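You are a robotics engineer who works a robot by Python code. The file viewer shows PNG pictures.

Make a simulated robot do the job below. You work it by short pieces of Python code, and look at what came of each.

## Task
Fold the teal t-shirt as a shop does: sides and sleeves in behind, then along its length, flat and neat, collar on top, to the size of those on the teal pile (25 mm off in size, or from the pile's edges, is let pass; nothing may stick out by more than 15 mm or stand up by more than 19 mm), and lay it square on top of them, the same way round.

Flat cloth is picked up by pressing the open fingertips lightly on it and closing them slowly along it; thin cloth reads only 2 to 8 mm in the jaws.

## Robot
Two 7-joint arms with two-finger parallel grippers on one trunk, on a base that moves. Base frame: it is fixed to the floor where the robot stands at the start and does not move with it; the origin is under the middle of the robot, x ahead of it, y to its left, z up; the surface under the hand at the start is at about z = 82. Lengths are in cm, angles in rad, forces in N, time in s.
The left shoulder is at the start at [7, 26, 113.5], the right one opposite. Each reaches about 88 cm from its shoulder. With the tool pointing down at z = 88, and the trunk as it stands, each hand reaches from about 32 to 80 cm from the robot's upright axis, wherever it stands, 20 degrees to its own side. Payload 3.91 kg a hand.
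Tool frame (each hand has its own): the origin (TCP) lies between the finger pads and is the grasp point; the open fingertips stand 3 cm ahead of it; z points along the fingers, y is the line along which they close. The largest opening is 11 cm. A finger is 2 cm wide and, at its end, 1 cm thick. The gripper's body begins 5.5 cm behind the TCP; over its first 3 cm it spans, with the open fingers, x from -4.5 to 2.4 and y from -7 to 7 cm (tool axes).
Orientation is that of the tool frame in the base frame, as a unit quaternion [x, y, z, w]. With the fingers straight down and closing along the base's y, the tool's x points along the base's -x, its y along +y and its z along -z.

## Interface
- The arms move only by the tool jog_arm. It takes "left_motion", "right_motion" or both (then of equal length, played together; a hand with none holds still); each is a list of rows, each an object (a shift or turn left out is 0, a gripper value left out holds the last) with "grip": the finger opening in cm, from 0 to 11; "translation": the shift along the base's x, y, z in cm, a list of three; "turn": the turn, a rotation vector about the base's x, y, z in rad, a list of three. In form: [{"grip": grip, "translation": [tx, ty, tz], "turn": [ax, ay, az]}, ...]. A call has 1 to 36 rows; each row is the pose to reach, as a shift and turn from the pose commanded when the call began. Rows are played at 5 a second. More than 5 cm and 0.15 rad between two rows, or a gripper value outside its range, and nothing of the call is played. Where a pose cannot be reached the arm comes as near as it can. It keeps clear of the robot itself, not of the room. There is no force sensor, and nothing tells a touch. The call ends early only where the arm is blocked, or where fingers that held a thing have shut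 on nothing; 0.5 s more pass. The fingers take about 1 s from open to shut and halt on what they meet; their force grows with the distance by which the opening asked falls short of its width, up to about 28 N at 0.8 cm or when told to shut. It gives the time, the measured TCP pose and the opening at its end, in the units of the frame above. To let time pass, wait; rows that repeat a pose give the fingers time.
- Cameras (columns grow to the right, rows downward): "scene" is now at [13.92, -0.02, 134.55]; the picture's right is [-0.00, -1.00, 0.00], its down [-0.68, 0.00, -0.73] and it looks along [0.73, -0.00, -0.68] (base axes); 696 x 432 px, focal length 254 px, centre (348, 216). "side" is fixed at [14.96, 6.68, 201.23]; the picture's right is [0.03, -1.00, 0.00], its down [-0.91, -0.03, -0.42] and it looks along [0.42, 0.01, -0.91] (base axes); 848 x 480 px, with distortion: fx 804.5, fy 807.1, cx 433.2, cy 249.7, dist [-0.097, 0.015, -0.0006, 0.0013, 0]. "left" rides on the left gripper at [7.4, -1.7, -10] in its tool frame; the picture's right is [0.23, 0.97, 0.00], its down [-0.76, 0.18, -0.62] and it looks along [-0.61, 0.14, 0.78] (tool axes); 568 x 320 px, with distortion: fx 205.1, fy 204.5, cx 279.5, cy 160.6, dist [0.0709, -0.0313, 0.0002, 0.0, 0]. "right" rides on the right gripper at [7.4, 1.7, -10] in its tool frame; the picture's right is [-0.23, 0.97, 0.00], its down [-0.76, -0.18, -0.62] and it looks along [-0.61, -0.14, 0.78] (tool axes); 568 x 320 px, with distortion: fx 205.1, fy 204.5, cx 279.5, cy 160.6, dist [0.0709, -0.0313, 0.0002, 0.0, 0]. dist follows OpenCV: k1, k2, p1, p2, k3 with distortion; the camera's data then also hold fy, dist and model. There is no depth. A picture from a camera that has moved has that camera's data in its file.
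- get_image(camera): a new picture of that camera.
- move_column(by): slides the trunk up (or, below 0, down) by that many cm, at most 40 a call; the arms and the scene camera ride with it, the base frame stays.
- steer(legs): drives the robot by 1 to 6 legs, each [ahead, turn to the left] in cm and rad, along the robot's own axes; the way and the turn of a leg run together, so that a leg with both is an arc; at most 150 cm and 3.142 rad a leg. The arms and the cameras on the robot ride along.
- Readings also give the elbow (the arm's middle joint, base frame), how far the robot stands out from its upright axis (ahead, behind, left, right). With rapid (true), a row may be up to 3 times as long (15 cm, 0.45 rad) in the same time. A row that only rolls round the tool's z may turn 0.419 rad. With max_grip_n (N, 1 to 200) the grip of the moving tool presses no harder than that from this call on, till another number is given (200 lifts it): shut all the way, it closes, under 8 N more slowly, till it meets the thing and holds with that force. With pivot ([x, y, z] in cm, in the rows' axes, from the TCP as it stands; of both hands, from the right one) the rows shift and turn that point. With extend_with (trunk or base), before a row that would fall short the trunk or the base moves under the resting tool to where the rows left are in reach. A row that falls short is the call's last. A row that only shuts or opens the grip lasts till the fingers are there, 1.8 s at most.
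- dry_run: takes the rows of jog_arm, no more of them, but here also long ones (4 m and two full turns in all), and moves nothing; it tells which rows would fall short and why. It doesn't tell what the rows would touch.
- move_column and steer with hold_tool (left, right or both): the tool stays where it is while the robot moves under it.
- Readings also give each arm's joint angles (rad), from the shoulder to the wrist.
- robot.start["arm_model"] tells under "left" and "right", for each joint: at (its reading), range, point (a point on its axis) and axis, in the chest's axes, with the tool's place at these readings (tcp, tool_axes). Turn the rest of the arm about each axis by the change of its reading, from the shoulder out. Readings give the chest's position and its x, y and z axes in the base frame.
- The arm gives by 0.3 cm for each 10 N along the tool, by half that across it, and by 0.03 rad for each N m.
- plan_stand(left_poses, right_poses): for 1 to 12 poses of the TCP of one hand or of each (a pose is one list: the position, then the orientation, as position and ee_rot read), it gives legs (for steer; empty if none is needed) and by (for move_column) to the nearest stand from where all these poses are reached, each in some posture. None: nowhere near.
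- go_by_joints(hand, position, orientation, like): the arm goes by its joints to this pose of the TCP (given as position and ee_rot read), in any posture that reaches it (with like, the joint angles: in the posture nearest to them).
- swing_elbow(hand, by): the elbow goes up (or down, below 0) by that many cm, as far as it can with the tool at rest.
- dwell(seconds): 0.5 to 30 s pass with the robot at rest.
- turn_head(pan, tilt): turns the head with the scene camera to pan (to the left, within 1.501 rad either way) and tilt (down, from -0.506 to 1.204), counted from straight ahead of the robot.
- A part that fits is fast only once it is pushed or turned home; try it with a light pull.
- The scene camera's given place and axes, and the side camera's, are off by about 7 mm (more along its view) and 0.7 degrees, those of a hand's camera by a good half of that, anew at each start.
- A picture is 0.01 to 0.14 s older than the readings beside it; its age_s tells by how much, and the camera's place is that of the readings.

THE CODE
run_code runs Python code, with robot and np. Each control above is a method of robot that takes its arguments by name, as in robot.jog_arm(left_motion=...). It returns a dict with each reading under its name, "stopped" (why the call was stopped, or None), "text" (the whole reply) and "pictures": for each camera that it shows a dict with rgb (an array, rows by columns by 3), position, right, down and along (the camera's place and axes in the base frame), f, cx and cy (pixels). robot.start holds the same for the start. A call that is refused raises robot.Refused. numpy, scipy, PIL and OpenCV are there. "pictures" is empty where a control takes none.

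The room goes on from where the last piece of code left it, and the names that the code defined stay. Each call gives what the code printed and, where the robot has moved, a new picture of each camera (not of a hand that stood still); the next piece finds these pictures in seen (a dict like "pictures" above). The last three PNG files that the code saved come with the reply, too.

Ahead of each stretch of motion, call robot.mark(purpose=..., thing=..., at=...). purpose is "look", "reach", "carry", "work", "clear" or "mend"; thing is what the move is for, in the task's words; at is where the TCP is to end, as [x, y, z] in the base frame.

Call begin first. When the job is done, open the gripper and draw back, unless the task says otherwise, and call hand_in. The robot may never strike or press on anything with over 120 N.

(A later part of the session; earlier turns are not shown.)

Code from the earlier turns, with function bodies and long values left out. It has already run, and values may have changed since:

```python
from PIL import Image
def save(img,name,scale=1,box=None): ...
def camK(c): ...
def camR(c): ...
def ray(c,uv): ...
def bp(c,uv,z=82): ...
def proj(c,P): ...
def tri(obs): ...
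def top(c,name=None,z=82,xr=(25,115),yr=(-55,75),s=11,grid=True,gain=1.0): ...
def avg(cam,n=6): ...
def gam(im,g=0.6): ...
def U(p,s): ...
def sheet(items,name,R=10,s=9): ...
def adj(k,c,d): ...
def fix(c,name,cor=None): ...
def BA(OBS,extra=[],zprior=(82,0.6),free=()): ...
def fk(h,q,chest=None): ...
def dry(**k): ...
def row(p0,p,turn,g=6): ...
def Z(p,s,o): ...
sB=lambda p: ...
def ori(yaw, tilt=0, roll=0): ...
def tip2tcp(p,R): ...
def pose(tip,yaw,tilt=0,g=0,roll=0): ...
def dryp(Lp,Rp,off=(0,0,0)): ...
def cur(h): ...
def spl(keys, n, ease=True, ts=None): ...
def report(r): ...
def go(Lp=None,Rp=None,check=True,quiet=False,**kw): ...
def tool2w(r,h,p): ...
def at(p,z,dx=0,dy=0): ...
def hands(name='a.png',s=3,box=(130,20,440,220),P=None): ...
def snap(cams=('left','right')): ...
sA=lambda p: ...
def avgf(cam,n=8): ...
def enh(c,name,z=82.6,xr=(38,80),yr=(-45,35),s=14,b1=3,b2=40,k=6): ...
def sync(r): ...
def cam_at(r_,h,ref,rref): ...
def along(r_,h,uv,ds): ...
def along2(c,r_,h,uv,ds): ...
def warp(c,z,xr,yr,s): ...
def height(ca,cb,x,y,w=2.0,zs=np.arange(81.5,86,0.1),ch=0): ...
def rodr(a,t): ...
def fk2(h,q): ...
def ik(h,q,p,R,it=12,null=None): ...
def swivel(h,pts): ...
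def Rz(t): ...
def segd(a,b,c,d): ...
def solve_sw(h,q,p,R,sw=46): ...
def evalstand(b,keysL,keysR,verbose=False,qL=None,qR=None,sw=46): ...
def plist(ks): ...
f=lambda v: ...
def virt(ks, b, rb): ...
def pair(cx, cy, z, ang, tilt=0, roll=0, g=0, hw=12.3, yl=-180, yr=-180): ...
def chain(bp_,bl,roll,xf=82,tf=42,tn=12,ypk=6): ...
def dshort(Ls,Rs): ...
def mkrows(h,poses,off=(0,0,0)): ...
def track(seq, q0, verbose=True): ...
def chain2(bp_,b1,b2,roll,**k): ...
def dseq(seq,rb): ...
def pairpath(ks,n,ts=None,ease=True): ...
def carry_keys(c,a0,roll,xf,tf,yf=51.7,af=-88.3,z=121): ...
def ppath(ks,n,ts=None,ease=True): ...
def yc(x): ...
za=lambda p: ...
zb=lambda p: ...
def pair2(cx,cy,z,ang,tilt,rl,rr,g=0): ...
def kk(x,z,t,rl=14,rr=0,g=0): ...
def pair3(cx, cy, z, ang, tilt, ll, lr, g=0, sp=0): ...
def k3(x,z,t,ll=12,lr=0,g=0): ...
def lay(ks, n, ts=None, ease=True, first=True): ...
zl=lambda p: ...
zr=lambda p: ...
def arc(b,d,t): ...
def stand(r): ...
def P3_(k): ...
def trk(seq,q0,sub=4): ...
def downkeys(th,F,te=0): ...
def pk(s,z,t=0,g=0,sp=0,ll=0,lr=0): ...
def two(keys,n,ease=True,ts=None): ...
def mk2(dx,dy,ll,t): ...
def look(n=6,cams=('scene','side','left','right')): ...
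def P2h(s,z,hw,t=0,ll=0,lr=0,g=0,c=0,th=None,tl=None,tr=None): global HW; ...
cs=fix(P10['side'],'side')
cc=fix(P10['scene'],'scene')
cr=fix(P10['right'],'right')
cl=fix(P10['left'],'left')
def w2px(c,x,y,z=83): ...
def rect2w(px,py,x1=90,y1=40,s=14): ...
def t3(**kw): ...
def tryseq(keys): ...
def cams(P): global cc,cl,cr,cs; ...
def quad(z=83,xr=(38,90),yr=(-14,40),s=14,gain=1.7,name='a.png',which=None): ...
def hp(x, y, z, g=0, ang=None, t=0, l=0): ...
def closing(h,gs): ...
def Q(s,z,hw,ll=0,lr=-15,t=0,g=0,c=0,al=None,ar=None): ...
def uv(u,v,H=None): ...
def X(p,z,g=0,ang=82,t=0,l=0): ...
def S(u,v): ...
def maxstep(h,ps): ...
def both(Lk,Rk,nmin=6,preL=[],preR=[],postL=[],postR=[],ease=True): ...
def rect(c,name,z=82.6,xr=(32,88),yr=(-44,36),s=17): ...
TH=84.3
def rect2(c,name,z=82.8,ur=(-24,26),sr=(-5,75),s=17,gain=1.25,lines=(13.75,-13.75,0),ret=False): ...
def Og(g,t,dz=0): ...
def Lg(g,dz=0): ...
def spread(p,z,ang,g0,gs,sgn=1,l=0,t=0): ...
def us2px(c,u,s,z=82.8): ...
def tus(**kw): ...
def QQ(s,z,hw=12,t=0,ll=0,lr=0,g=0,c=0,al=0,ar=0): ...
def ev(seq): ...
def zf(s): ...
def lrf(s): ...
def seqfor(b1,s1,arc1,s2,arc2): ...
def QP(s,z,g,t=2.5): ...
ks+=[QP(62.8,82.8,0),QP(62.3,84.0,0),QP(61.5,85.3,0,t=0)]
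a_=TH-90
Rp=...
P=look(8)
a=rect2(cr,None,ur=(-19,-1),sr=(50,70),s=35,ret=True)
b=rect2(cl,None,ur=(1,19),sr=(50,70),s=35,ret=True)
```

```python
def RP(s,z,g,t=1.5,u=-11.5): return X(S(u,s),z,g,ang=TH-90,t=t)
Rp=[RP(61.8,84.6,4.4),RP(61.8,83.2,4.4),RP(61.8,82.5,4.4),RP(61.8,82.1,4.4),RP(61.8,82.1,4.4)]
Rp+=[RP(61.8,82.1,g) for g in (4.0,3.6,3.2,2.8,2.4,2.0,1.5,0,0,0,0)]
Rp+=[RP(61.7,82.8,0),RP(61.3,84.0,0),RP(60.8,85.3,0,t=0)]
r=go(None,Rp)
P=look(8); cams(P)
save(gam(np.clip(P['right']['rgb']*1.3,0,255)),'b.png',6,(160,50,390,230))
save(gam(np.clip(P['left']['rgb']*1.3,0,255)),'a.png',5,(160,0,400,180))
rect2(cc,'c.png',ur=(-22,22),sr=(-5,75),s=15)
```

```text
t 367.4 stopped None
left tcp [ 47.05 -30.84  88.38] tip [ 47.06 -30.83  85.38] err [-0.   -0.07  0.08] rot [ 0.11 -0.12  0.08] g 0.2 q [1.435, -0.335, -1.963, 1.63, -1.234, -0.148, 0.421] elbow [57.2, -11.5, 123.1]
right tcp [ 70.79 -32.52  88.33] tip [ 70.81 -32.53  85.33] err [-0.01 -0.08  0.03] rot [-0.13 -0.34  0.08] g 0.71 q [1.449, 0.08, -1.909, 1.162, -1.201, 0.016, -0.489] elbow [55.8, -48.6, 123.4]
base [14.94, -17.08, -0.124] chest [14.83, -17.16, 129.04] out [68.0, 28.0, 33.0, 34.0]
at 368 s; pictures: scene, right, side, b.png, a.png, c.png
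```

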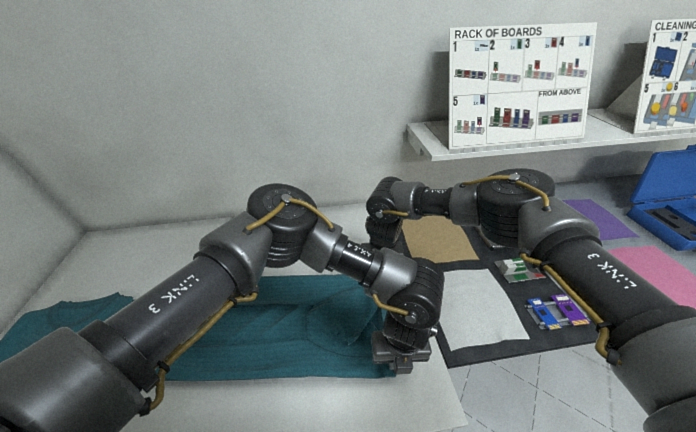

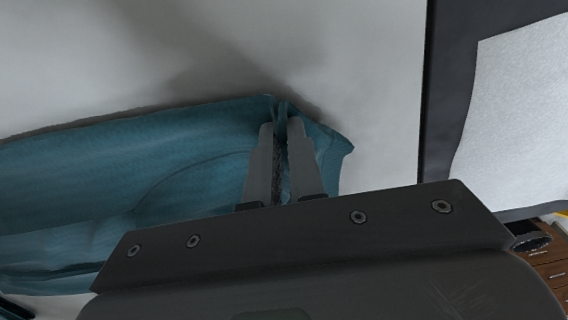

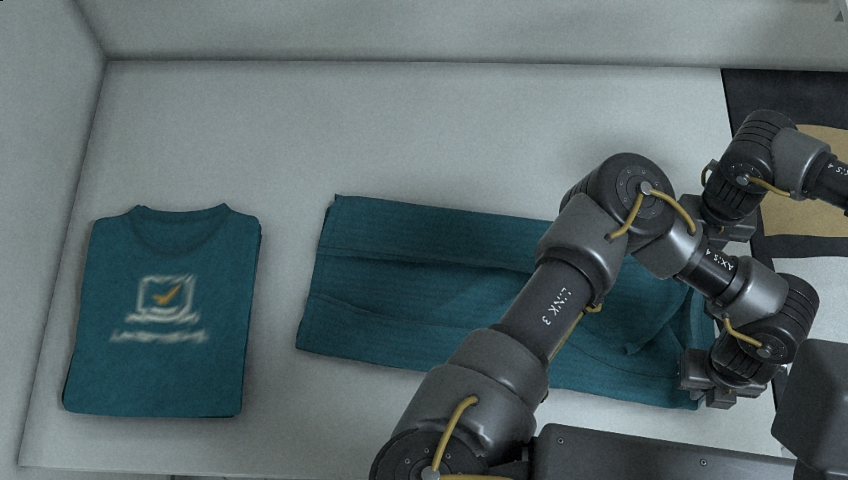

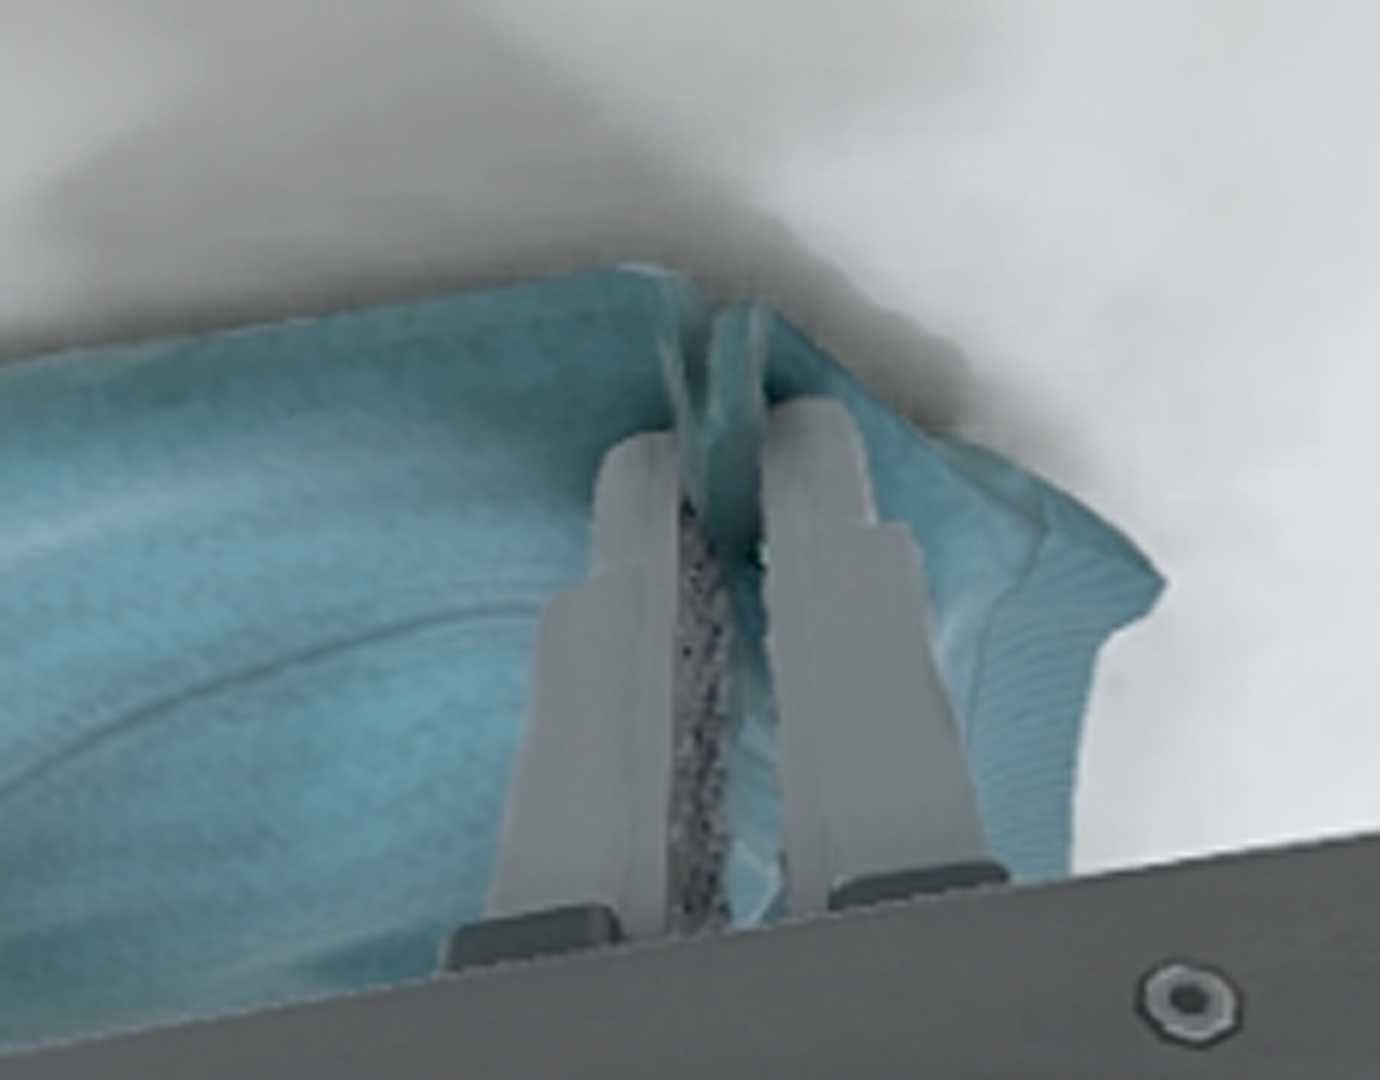

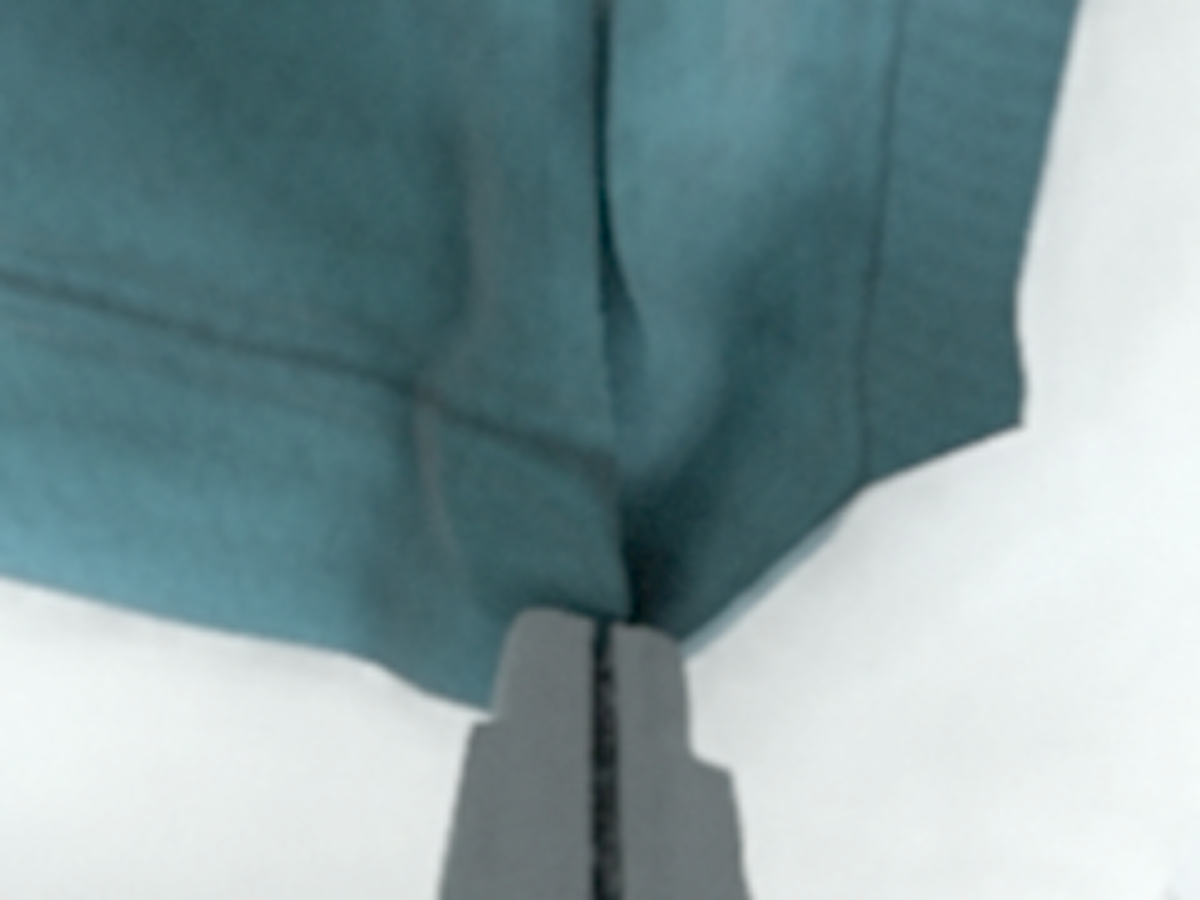

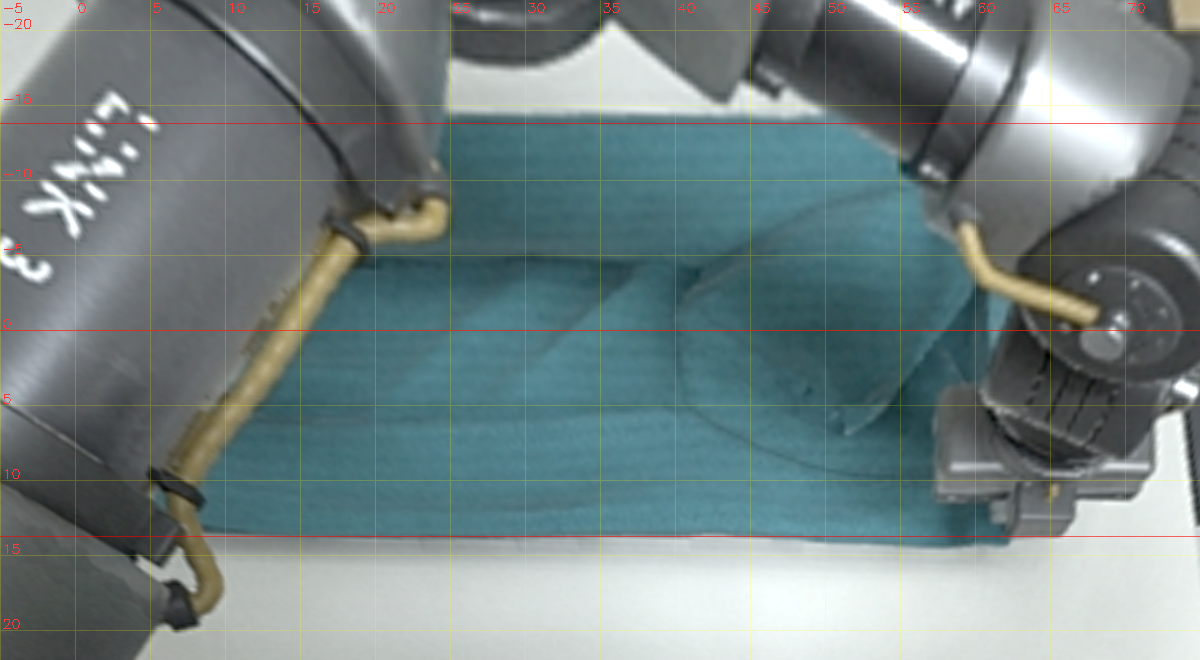

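```python
robot.mark(purpose="mend",thing="teal t-shirt: deeper pinch on the near shoulder corner",at=[*S(12,62).round(1).tolist(),85.2])
a_=TH-90
Lp=[X(S(12.2,62.6),84.2,0,ang=a_),X(S(12.1,63.4),83.2,0,ang=a_),X(S(12.1,63.6),83.0,0,ang=a_),X(S(12.1,63.6),83.0,2.0,ang=a_),X(S(12.1,63.4),83.6,4.0,ang=a_),X(S(12,62.8),85.0,4.6,ang=a_),X(S(11.9,62.2),85.8,4.6,ang=a_)]
r=go(Lp,None)
P=look(8); cams(P)
save(gam(np.clip(P['left']['rgb']*1.3,0,255)),'b.png',5,(150,0,420,190))
rect2(cl,'c.png',ur=(1,19),sr=(50,70),s=35)
```

```text
t 369.5 stopped None
left tcp [ 47.35 -31.55  88.81] tip [ 47.34 -31.55  85.81] err [-0.03 -0.04  0.01] rot [ 0.01  0.11 -0.03] g 4.59 q [1.438, -0.344, -1.95, 1.602, -1.241, -0.133, 0.401] elbow [57.0, -11.79, 123.4]
right tcp [ 70.79 -32.55  88.3 ] tip [ 70.8  -32.56  85.3 ] err [-0.01 -0.11  0.  ] rot [-0.24 -0.22 -0.03] g 0.71 q [1.447, 0.08, -1.911, 1.161, -1.201, 0.016, -0.489] elbow [55.8, -48.6, 123.4]
base [14.94, -17.07, -0.124] chest [14.84, -17.16, 129.05] out [68.0, 28.0, 33.0, 34.0]
at 370 s; pictures: scene, left, side, b.png, c.png
```

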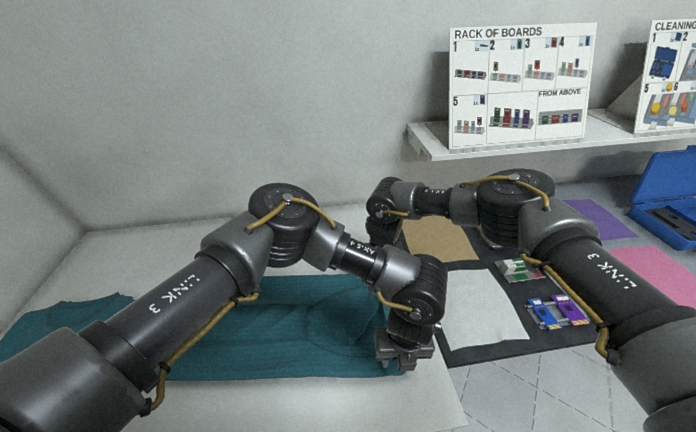

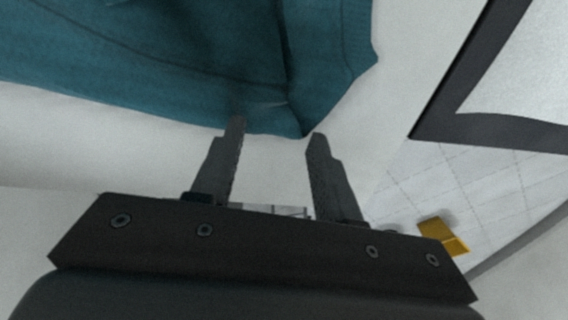

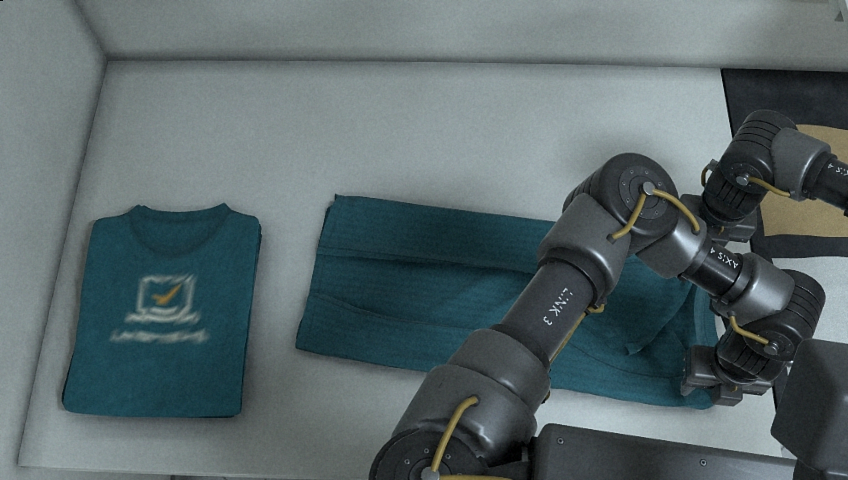

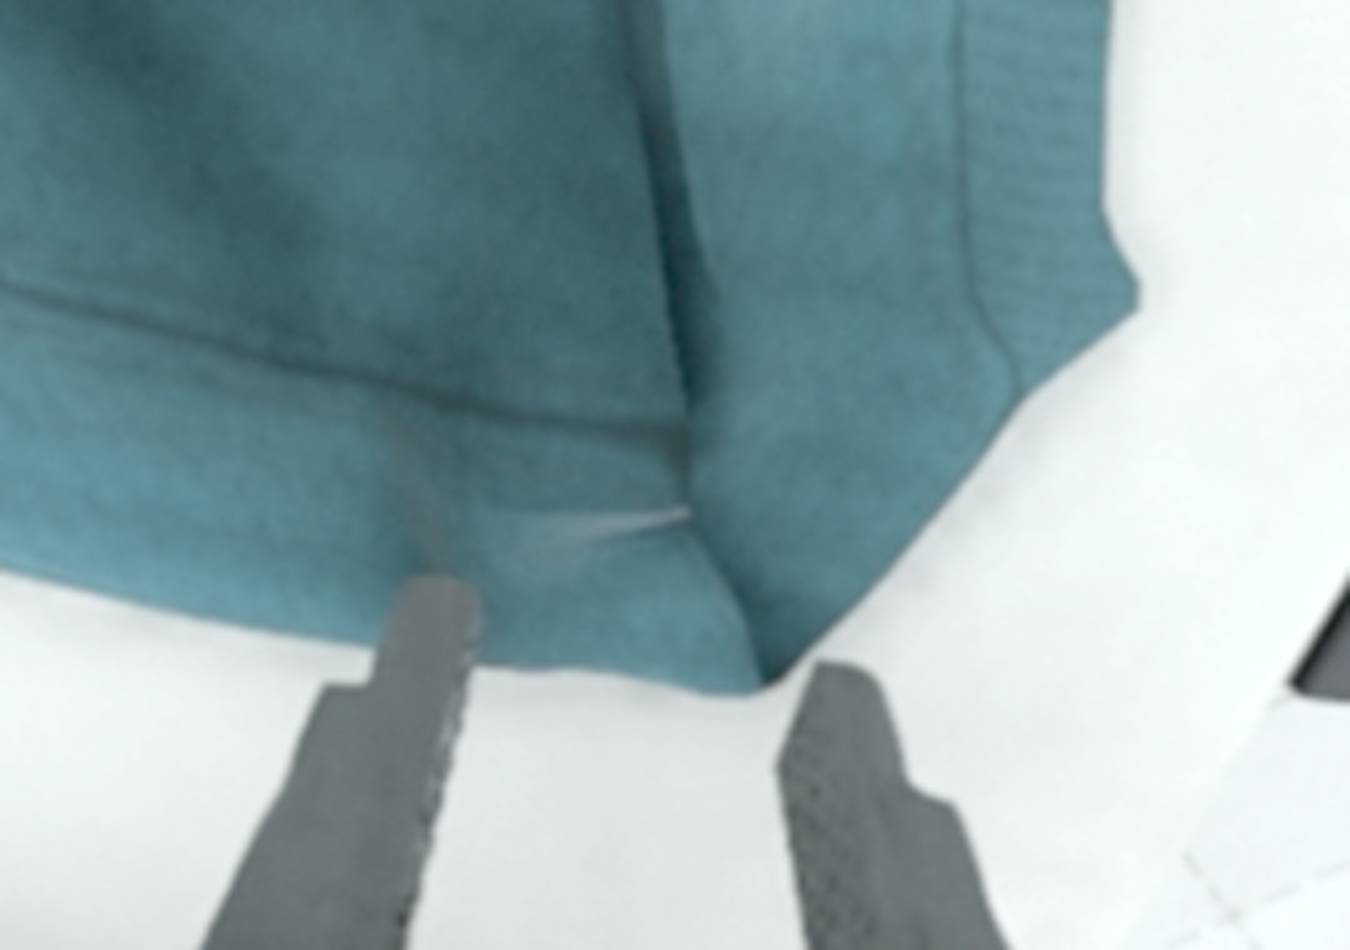

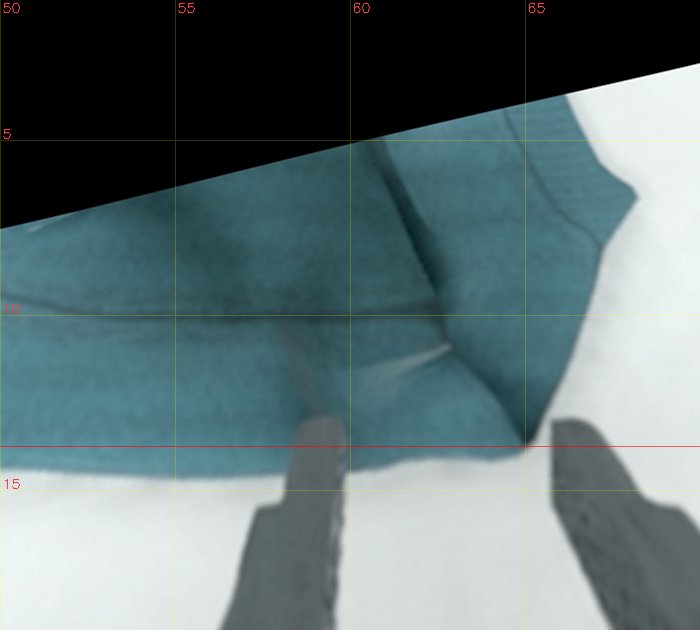

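```python
def LP(s,z,g,t=1.5,u=11.9): return X(S(u,s),z,g,ang=TH-90,t=t)
Lp=[LP(61.7,84.4,4.4),LP(61.7,83.1,4.4),LP(61.7,82.5,4.4),LP(61.7,82.1,4.4),LP(61.7,82.1,4.4)]
Lp+=[LP(61.7,82.1,g) for g in (4.0,3.6,3.2,2.8,2.4,2.0,1.5,0,0,0,0)]
Lp+=[LP(61.6,82.8,0),LP(61.3,84.0,0),LP(60.8,85.3,0,t=0)]
r=go(Lp,None)
P=look(8); cams(P)
save(gam(np.clip(P['left']['rgb']*1.3,0,255)),'a.png',5,(160,0,400,180))
rect2(cs,'b.png',ur=(-22,22),sr=(-5,75),s=15)
```

```text
t 379.5 stopped None
left tcp [ 47.47 -30.2   88.34] tip [ 47.46 -30.19  85.34] err [-0.05 -0.08  0.04] rot [ 0.23  0.1  -0.03] g 0.65 q [1.428, -0.311, -1.953, 1.641, -1.243, -0.157, 0.407] elbow [57.6, -10.7, 122.9]
right tcp [ 70.79 -32.57  88.3 ] tip [ 70.8  -32.58  85.3 ] err [-0.01 -0.13  0.  ] rot [-0.24 -0.22 -0.03] g 0.71 q [1.447, 0.08, -1.911, 1.161, -1.201, 0.016, -0.489] elbow [55.8, -48.6, 123.4]
base [14.94, -17.07, -0.124] chest [14.84, -17.21, 129.05] out [68.0, 28.0, 33.0, 34.0]
at 380 s; pictures: scene, left, side, a.png, b.png
```

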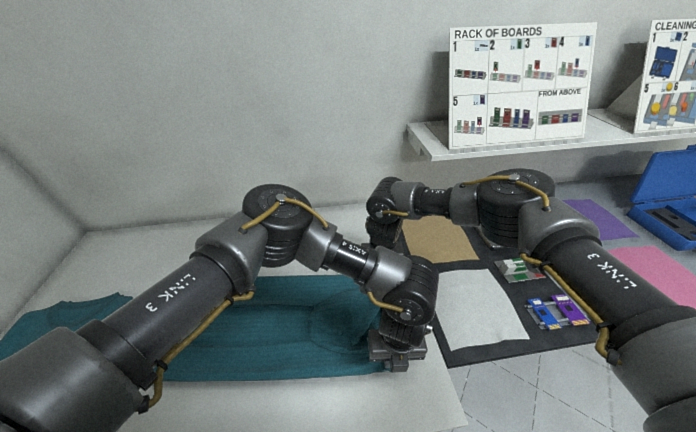

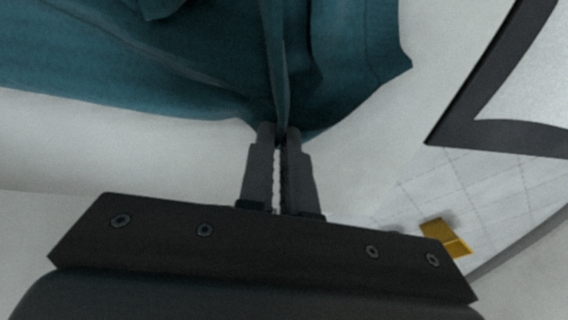

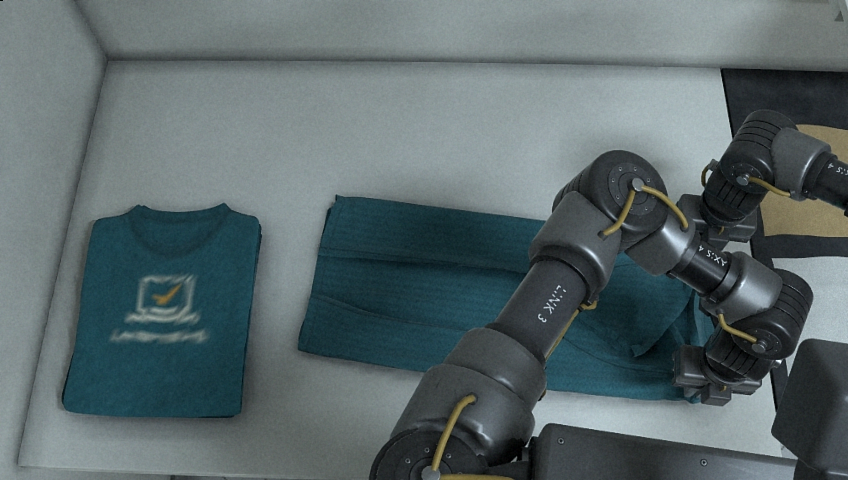

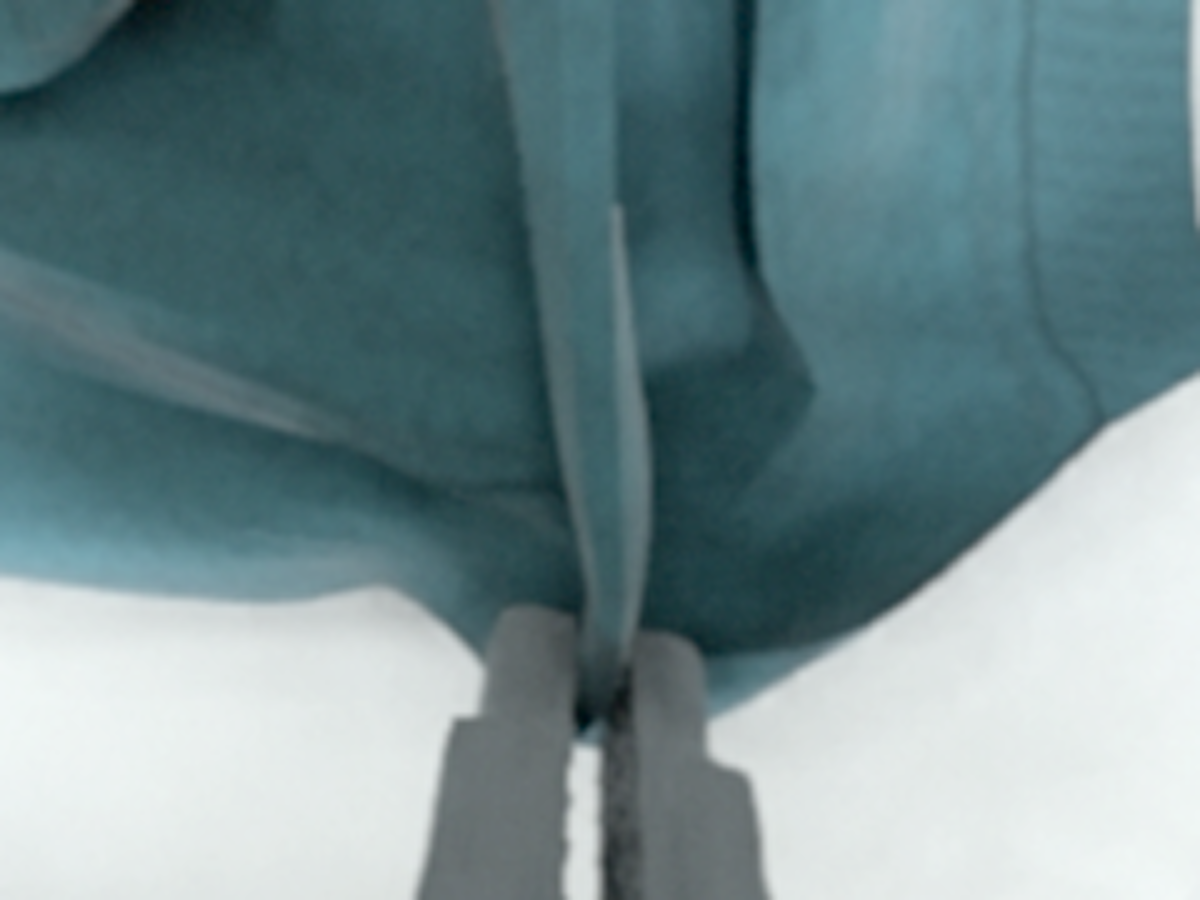

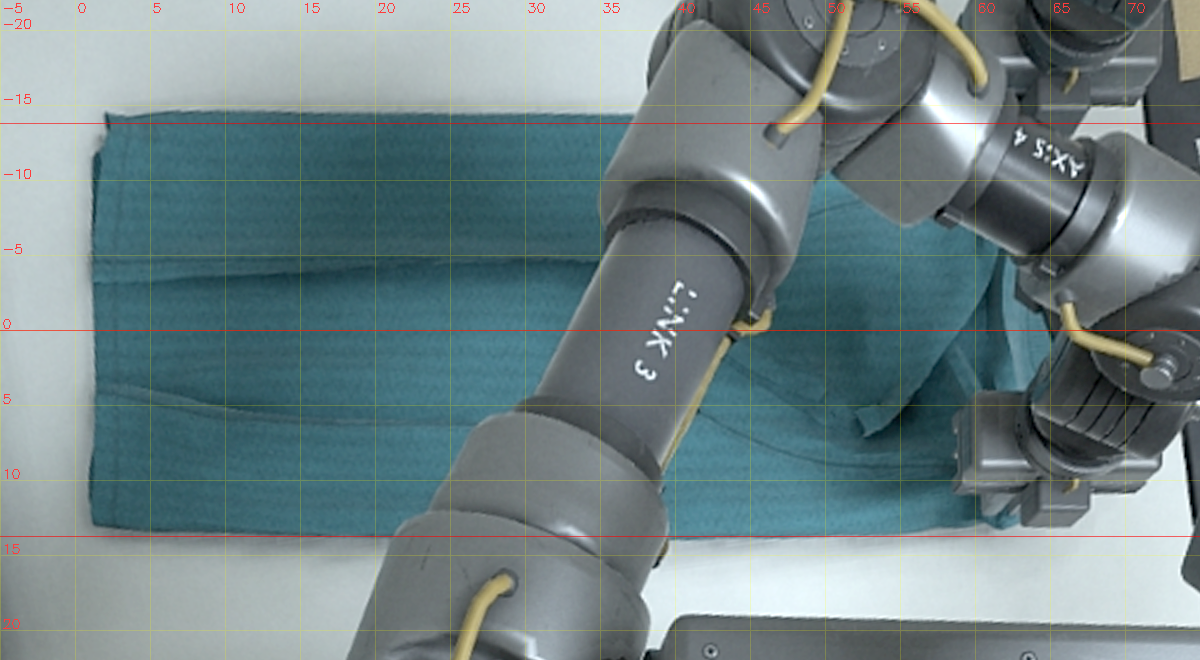

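```python
robot.mark(purpose="work",thing="teal t-shirt: fold along its length, shoulders to the hem",at=[*S(11.3,1.5).round(1).tolist(),87.0])
def QF(s,z,lr=0,t=0,c=-0.1,hw=11.7,g=0,ll=0): return QQ(s,z,hw=hw,c=c,t=t,g=g,lr=lr,ll=ll)
keys=[QF(57.5,88.3,-3,c=0.1),QF(50,90,-10,c=0),QF(42,90,-15)]
Lp,Rp=two(keys,11)
print(maxstep('left',Lp),maxstep('right',Rp))
r=go(Lp,Rp)
P=look(6); cams(P)
hands('c.png',P=P,s=2,box=(60,0,500,300))
rect2(cs,'a.png',ur=(-22,22),sr=(-5,75),s=15)
rect2(cc,'b.png',ur=(-22,22),sr=(-5,75),s=15)
```

```text
(np.float64(2.5816962525606946), 0.0) (np.float64(2.5817307067222544), 0.03980959705592714)
t 382.3 stopped None
left tcp [ 49.6  -11.49  92.98] tip [ 49.59 -11.48  89.98] err [-0.09 -0.05 -0.02] rot [ 0.13  0.22 -0.03] g 0.65 q [1.592, 0.141, -2.016, 2.25, -1.204, -0.253, 0.51] elbow [62.9, 5.6, 128.3]
right tcp [ 72.2  -13.79  92.87] tip [ 72.98 -13.88  89.97] err [ 0.   -0.1  -0.03] rot [-0.15 -0.07 -0.22] g 0.71 q [1.489, -0.342, -1.888, 0.949, -1.22, -0.15, -0.276] elbow [54.7, -32.8, 125.0]
base [14.94, -17.07, -0.124] chest [14.83, -17.19, 128.85] out [63.0, 28.0, 37.0, 33.0]
at 382 s; pictures: scene, right, left, side, c.png, a.png, b.png
```

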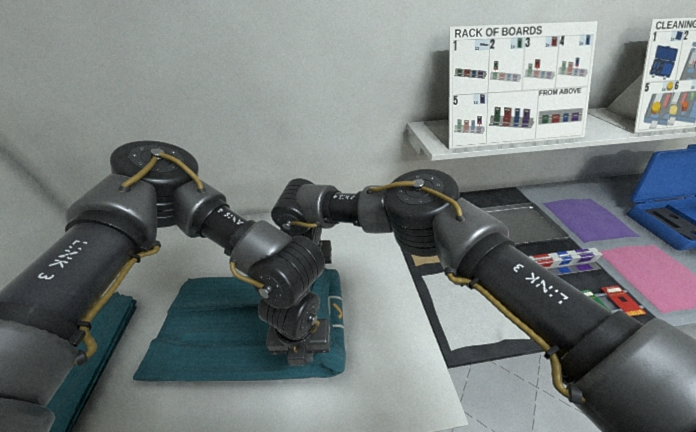

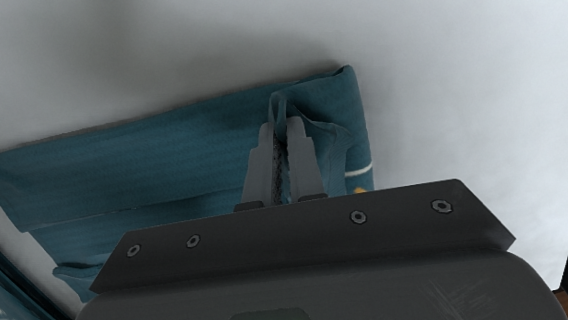

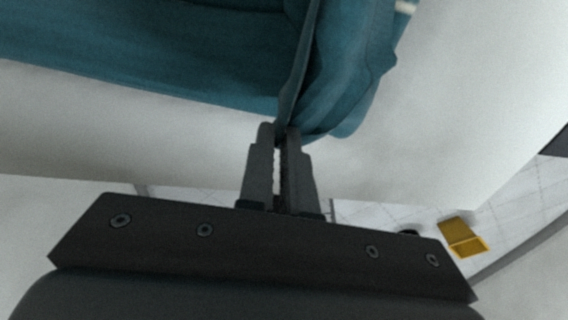

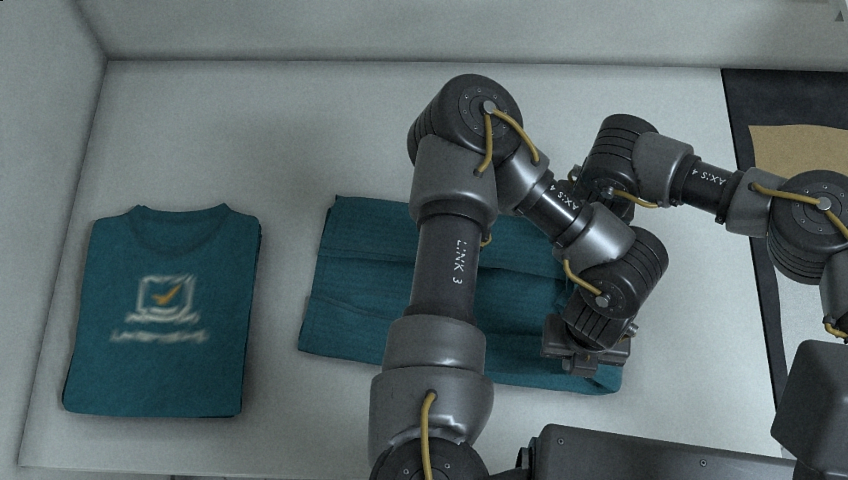

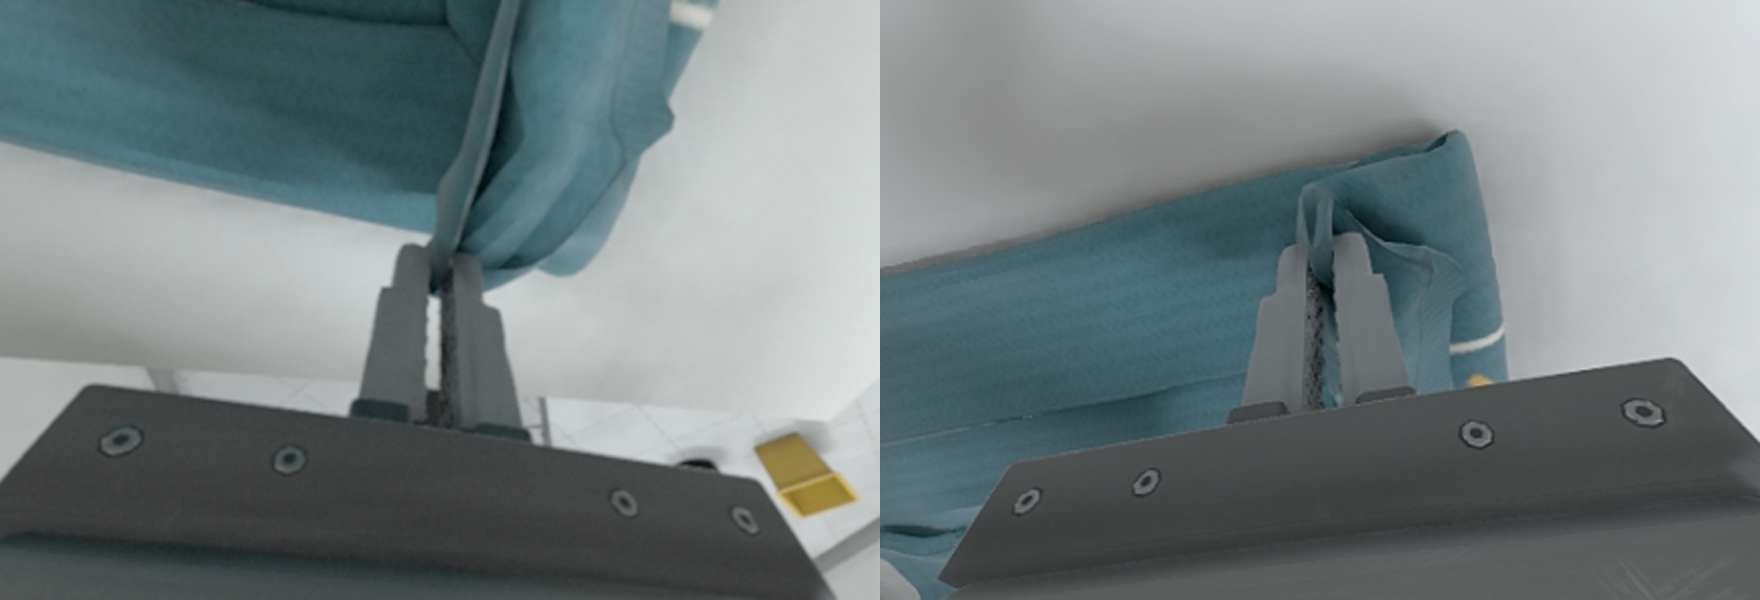

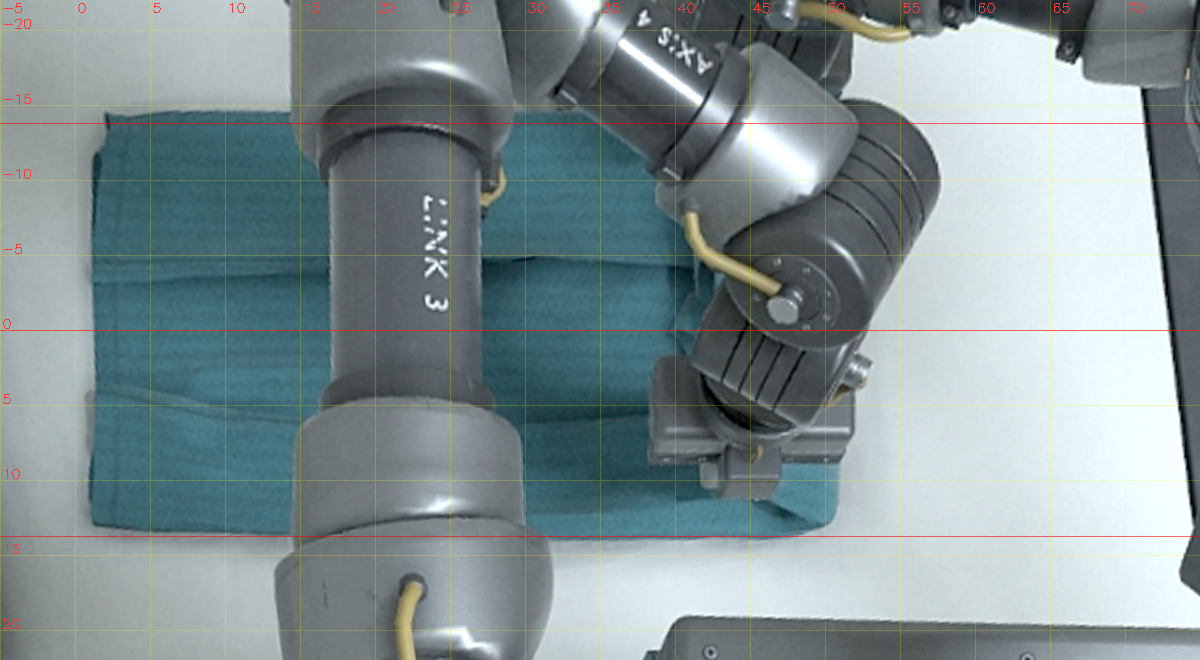

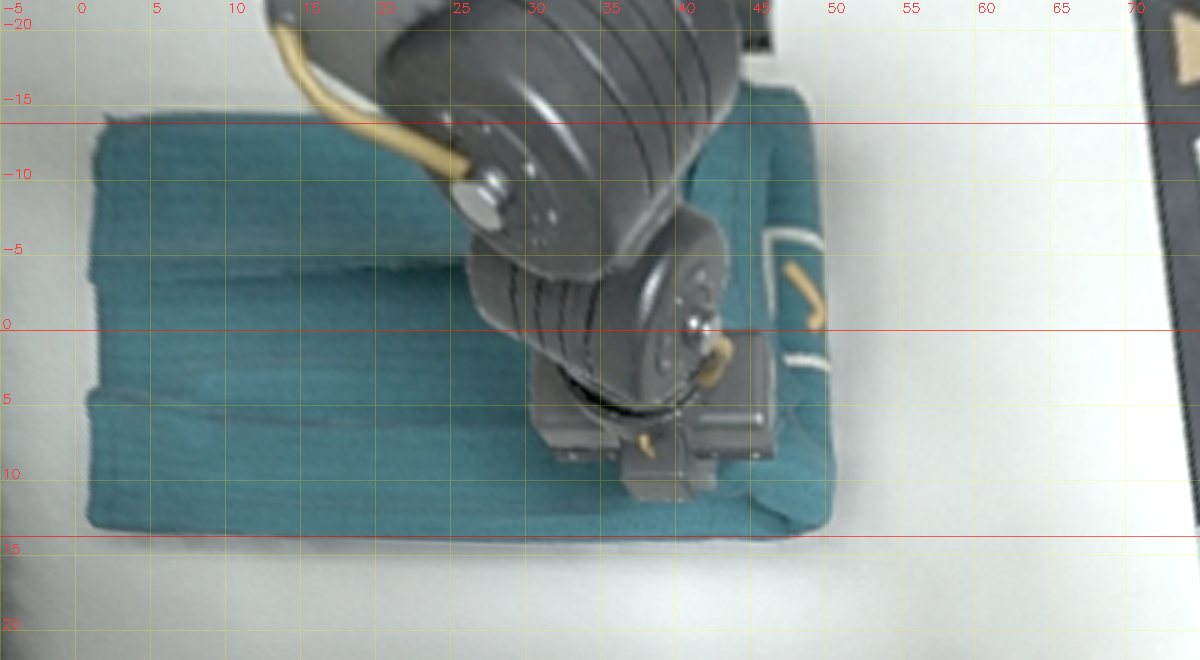

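```python
r=robot.steer(legs=[[3,0.5]],hold_tool='both'); print(r['stopped']); report(r); sync(r)
keys=[QF(35,89.7,-17,c=-0.2),QF(21,89.5,-18,c=-0.3)]
Lp,Rp=two(keys,10)
print(maxstep('left',Lp),maxstep('right',Rp))
r=go(Lp,Rp)
P=look(6); cams(P)
hands('c.png',P=P,s=2,box=(60,0,500,300))
rect2(cs,'a.png',ur=(-22,22),sr=(-5,60),s=17)
rect2(cc,'b.png',ur=(-22,22),sr=(-5,60),s=17)
```

```text
None
t 387.4 stopped None
left tcp [ 49.71 -11.61  92.96] tip [ 49.7  -11.6   89.96] err [ 0.02 -0.17 -0.04] rot [ 0.24  0.22 -0.03] g 0.65 q [1.571, -0.3, -1.948, 1.868, -1.211, -0.105, 0.105] elbow [52.8, 9.8, 128.2]
right tcp [ 72.27 -14.    92.87] tip [ 73.04 -14.08  89.97] err [ 0.07 -0.31 -0.03] rot [ 0.11  0.03 -0.41] g 0.71 q [1.491, 0.351, -1.843, 1.799, -1.389, -0.386, 0.37] elbow [71.4, -34.8, 125.6]
base [18.17, -16.8, 0.373] chest [17.83, -16.81, 129.3] out [57.0, 28.0, 33.0, 43.0]
(np.float64(2.8711230640082572), 0.0017814148175247645) (np.float64(2.8878973549930422), 0.011510008472302885)
t 390.7 stopped None
left tcp [51.96  9.38 92.51] tip [51.95  9.39 89.51] err [-0.01 -0.06  0.01] rot [ 0.13  0.22 -0.03] g 0.65 q [1.621, 0.244, -2.061, 2.023, -1.119, -0.154, -0.312] elbow [47.3, 29.6, 129.8]
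right tcp [74.31  7.26 92.37] tip [75.24  7.18 89.52] err [-0.02  0.06  0.02] rot [ 0.14 -0.1   0.38] g 0.71 q [1.527, -0.278, -2.065, 0.908, -1.197, -0.059, 0.141] elbow [62.2, -13.5, 126.2]
base [18.17, -16.8, 0.371] chest [17.82, -16.82, 129.3] out [66.0, 28.0, 40.0, 33.0]
at 391 s; pictures: scene, right, left, side, c.png, a.png, b.png
```

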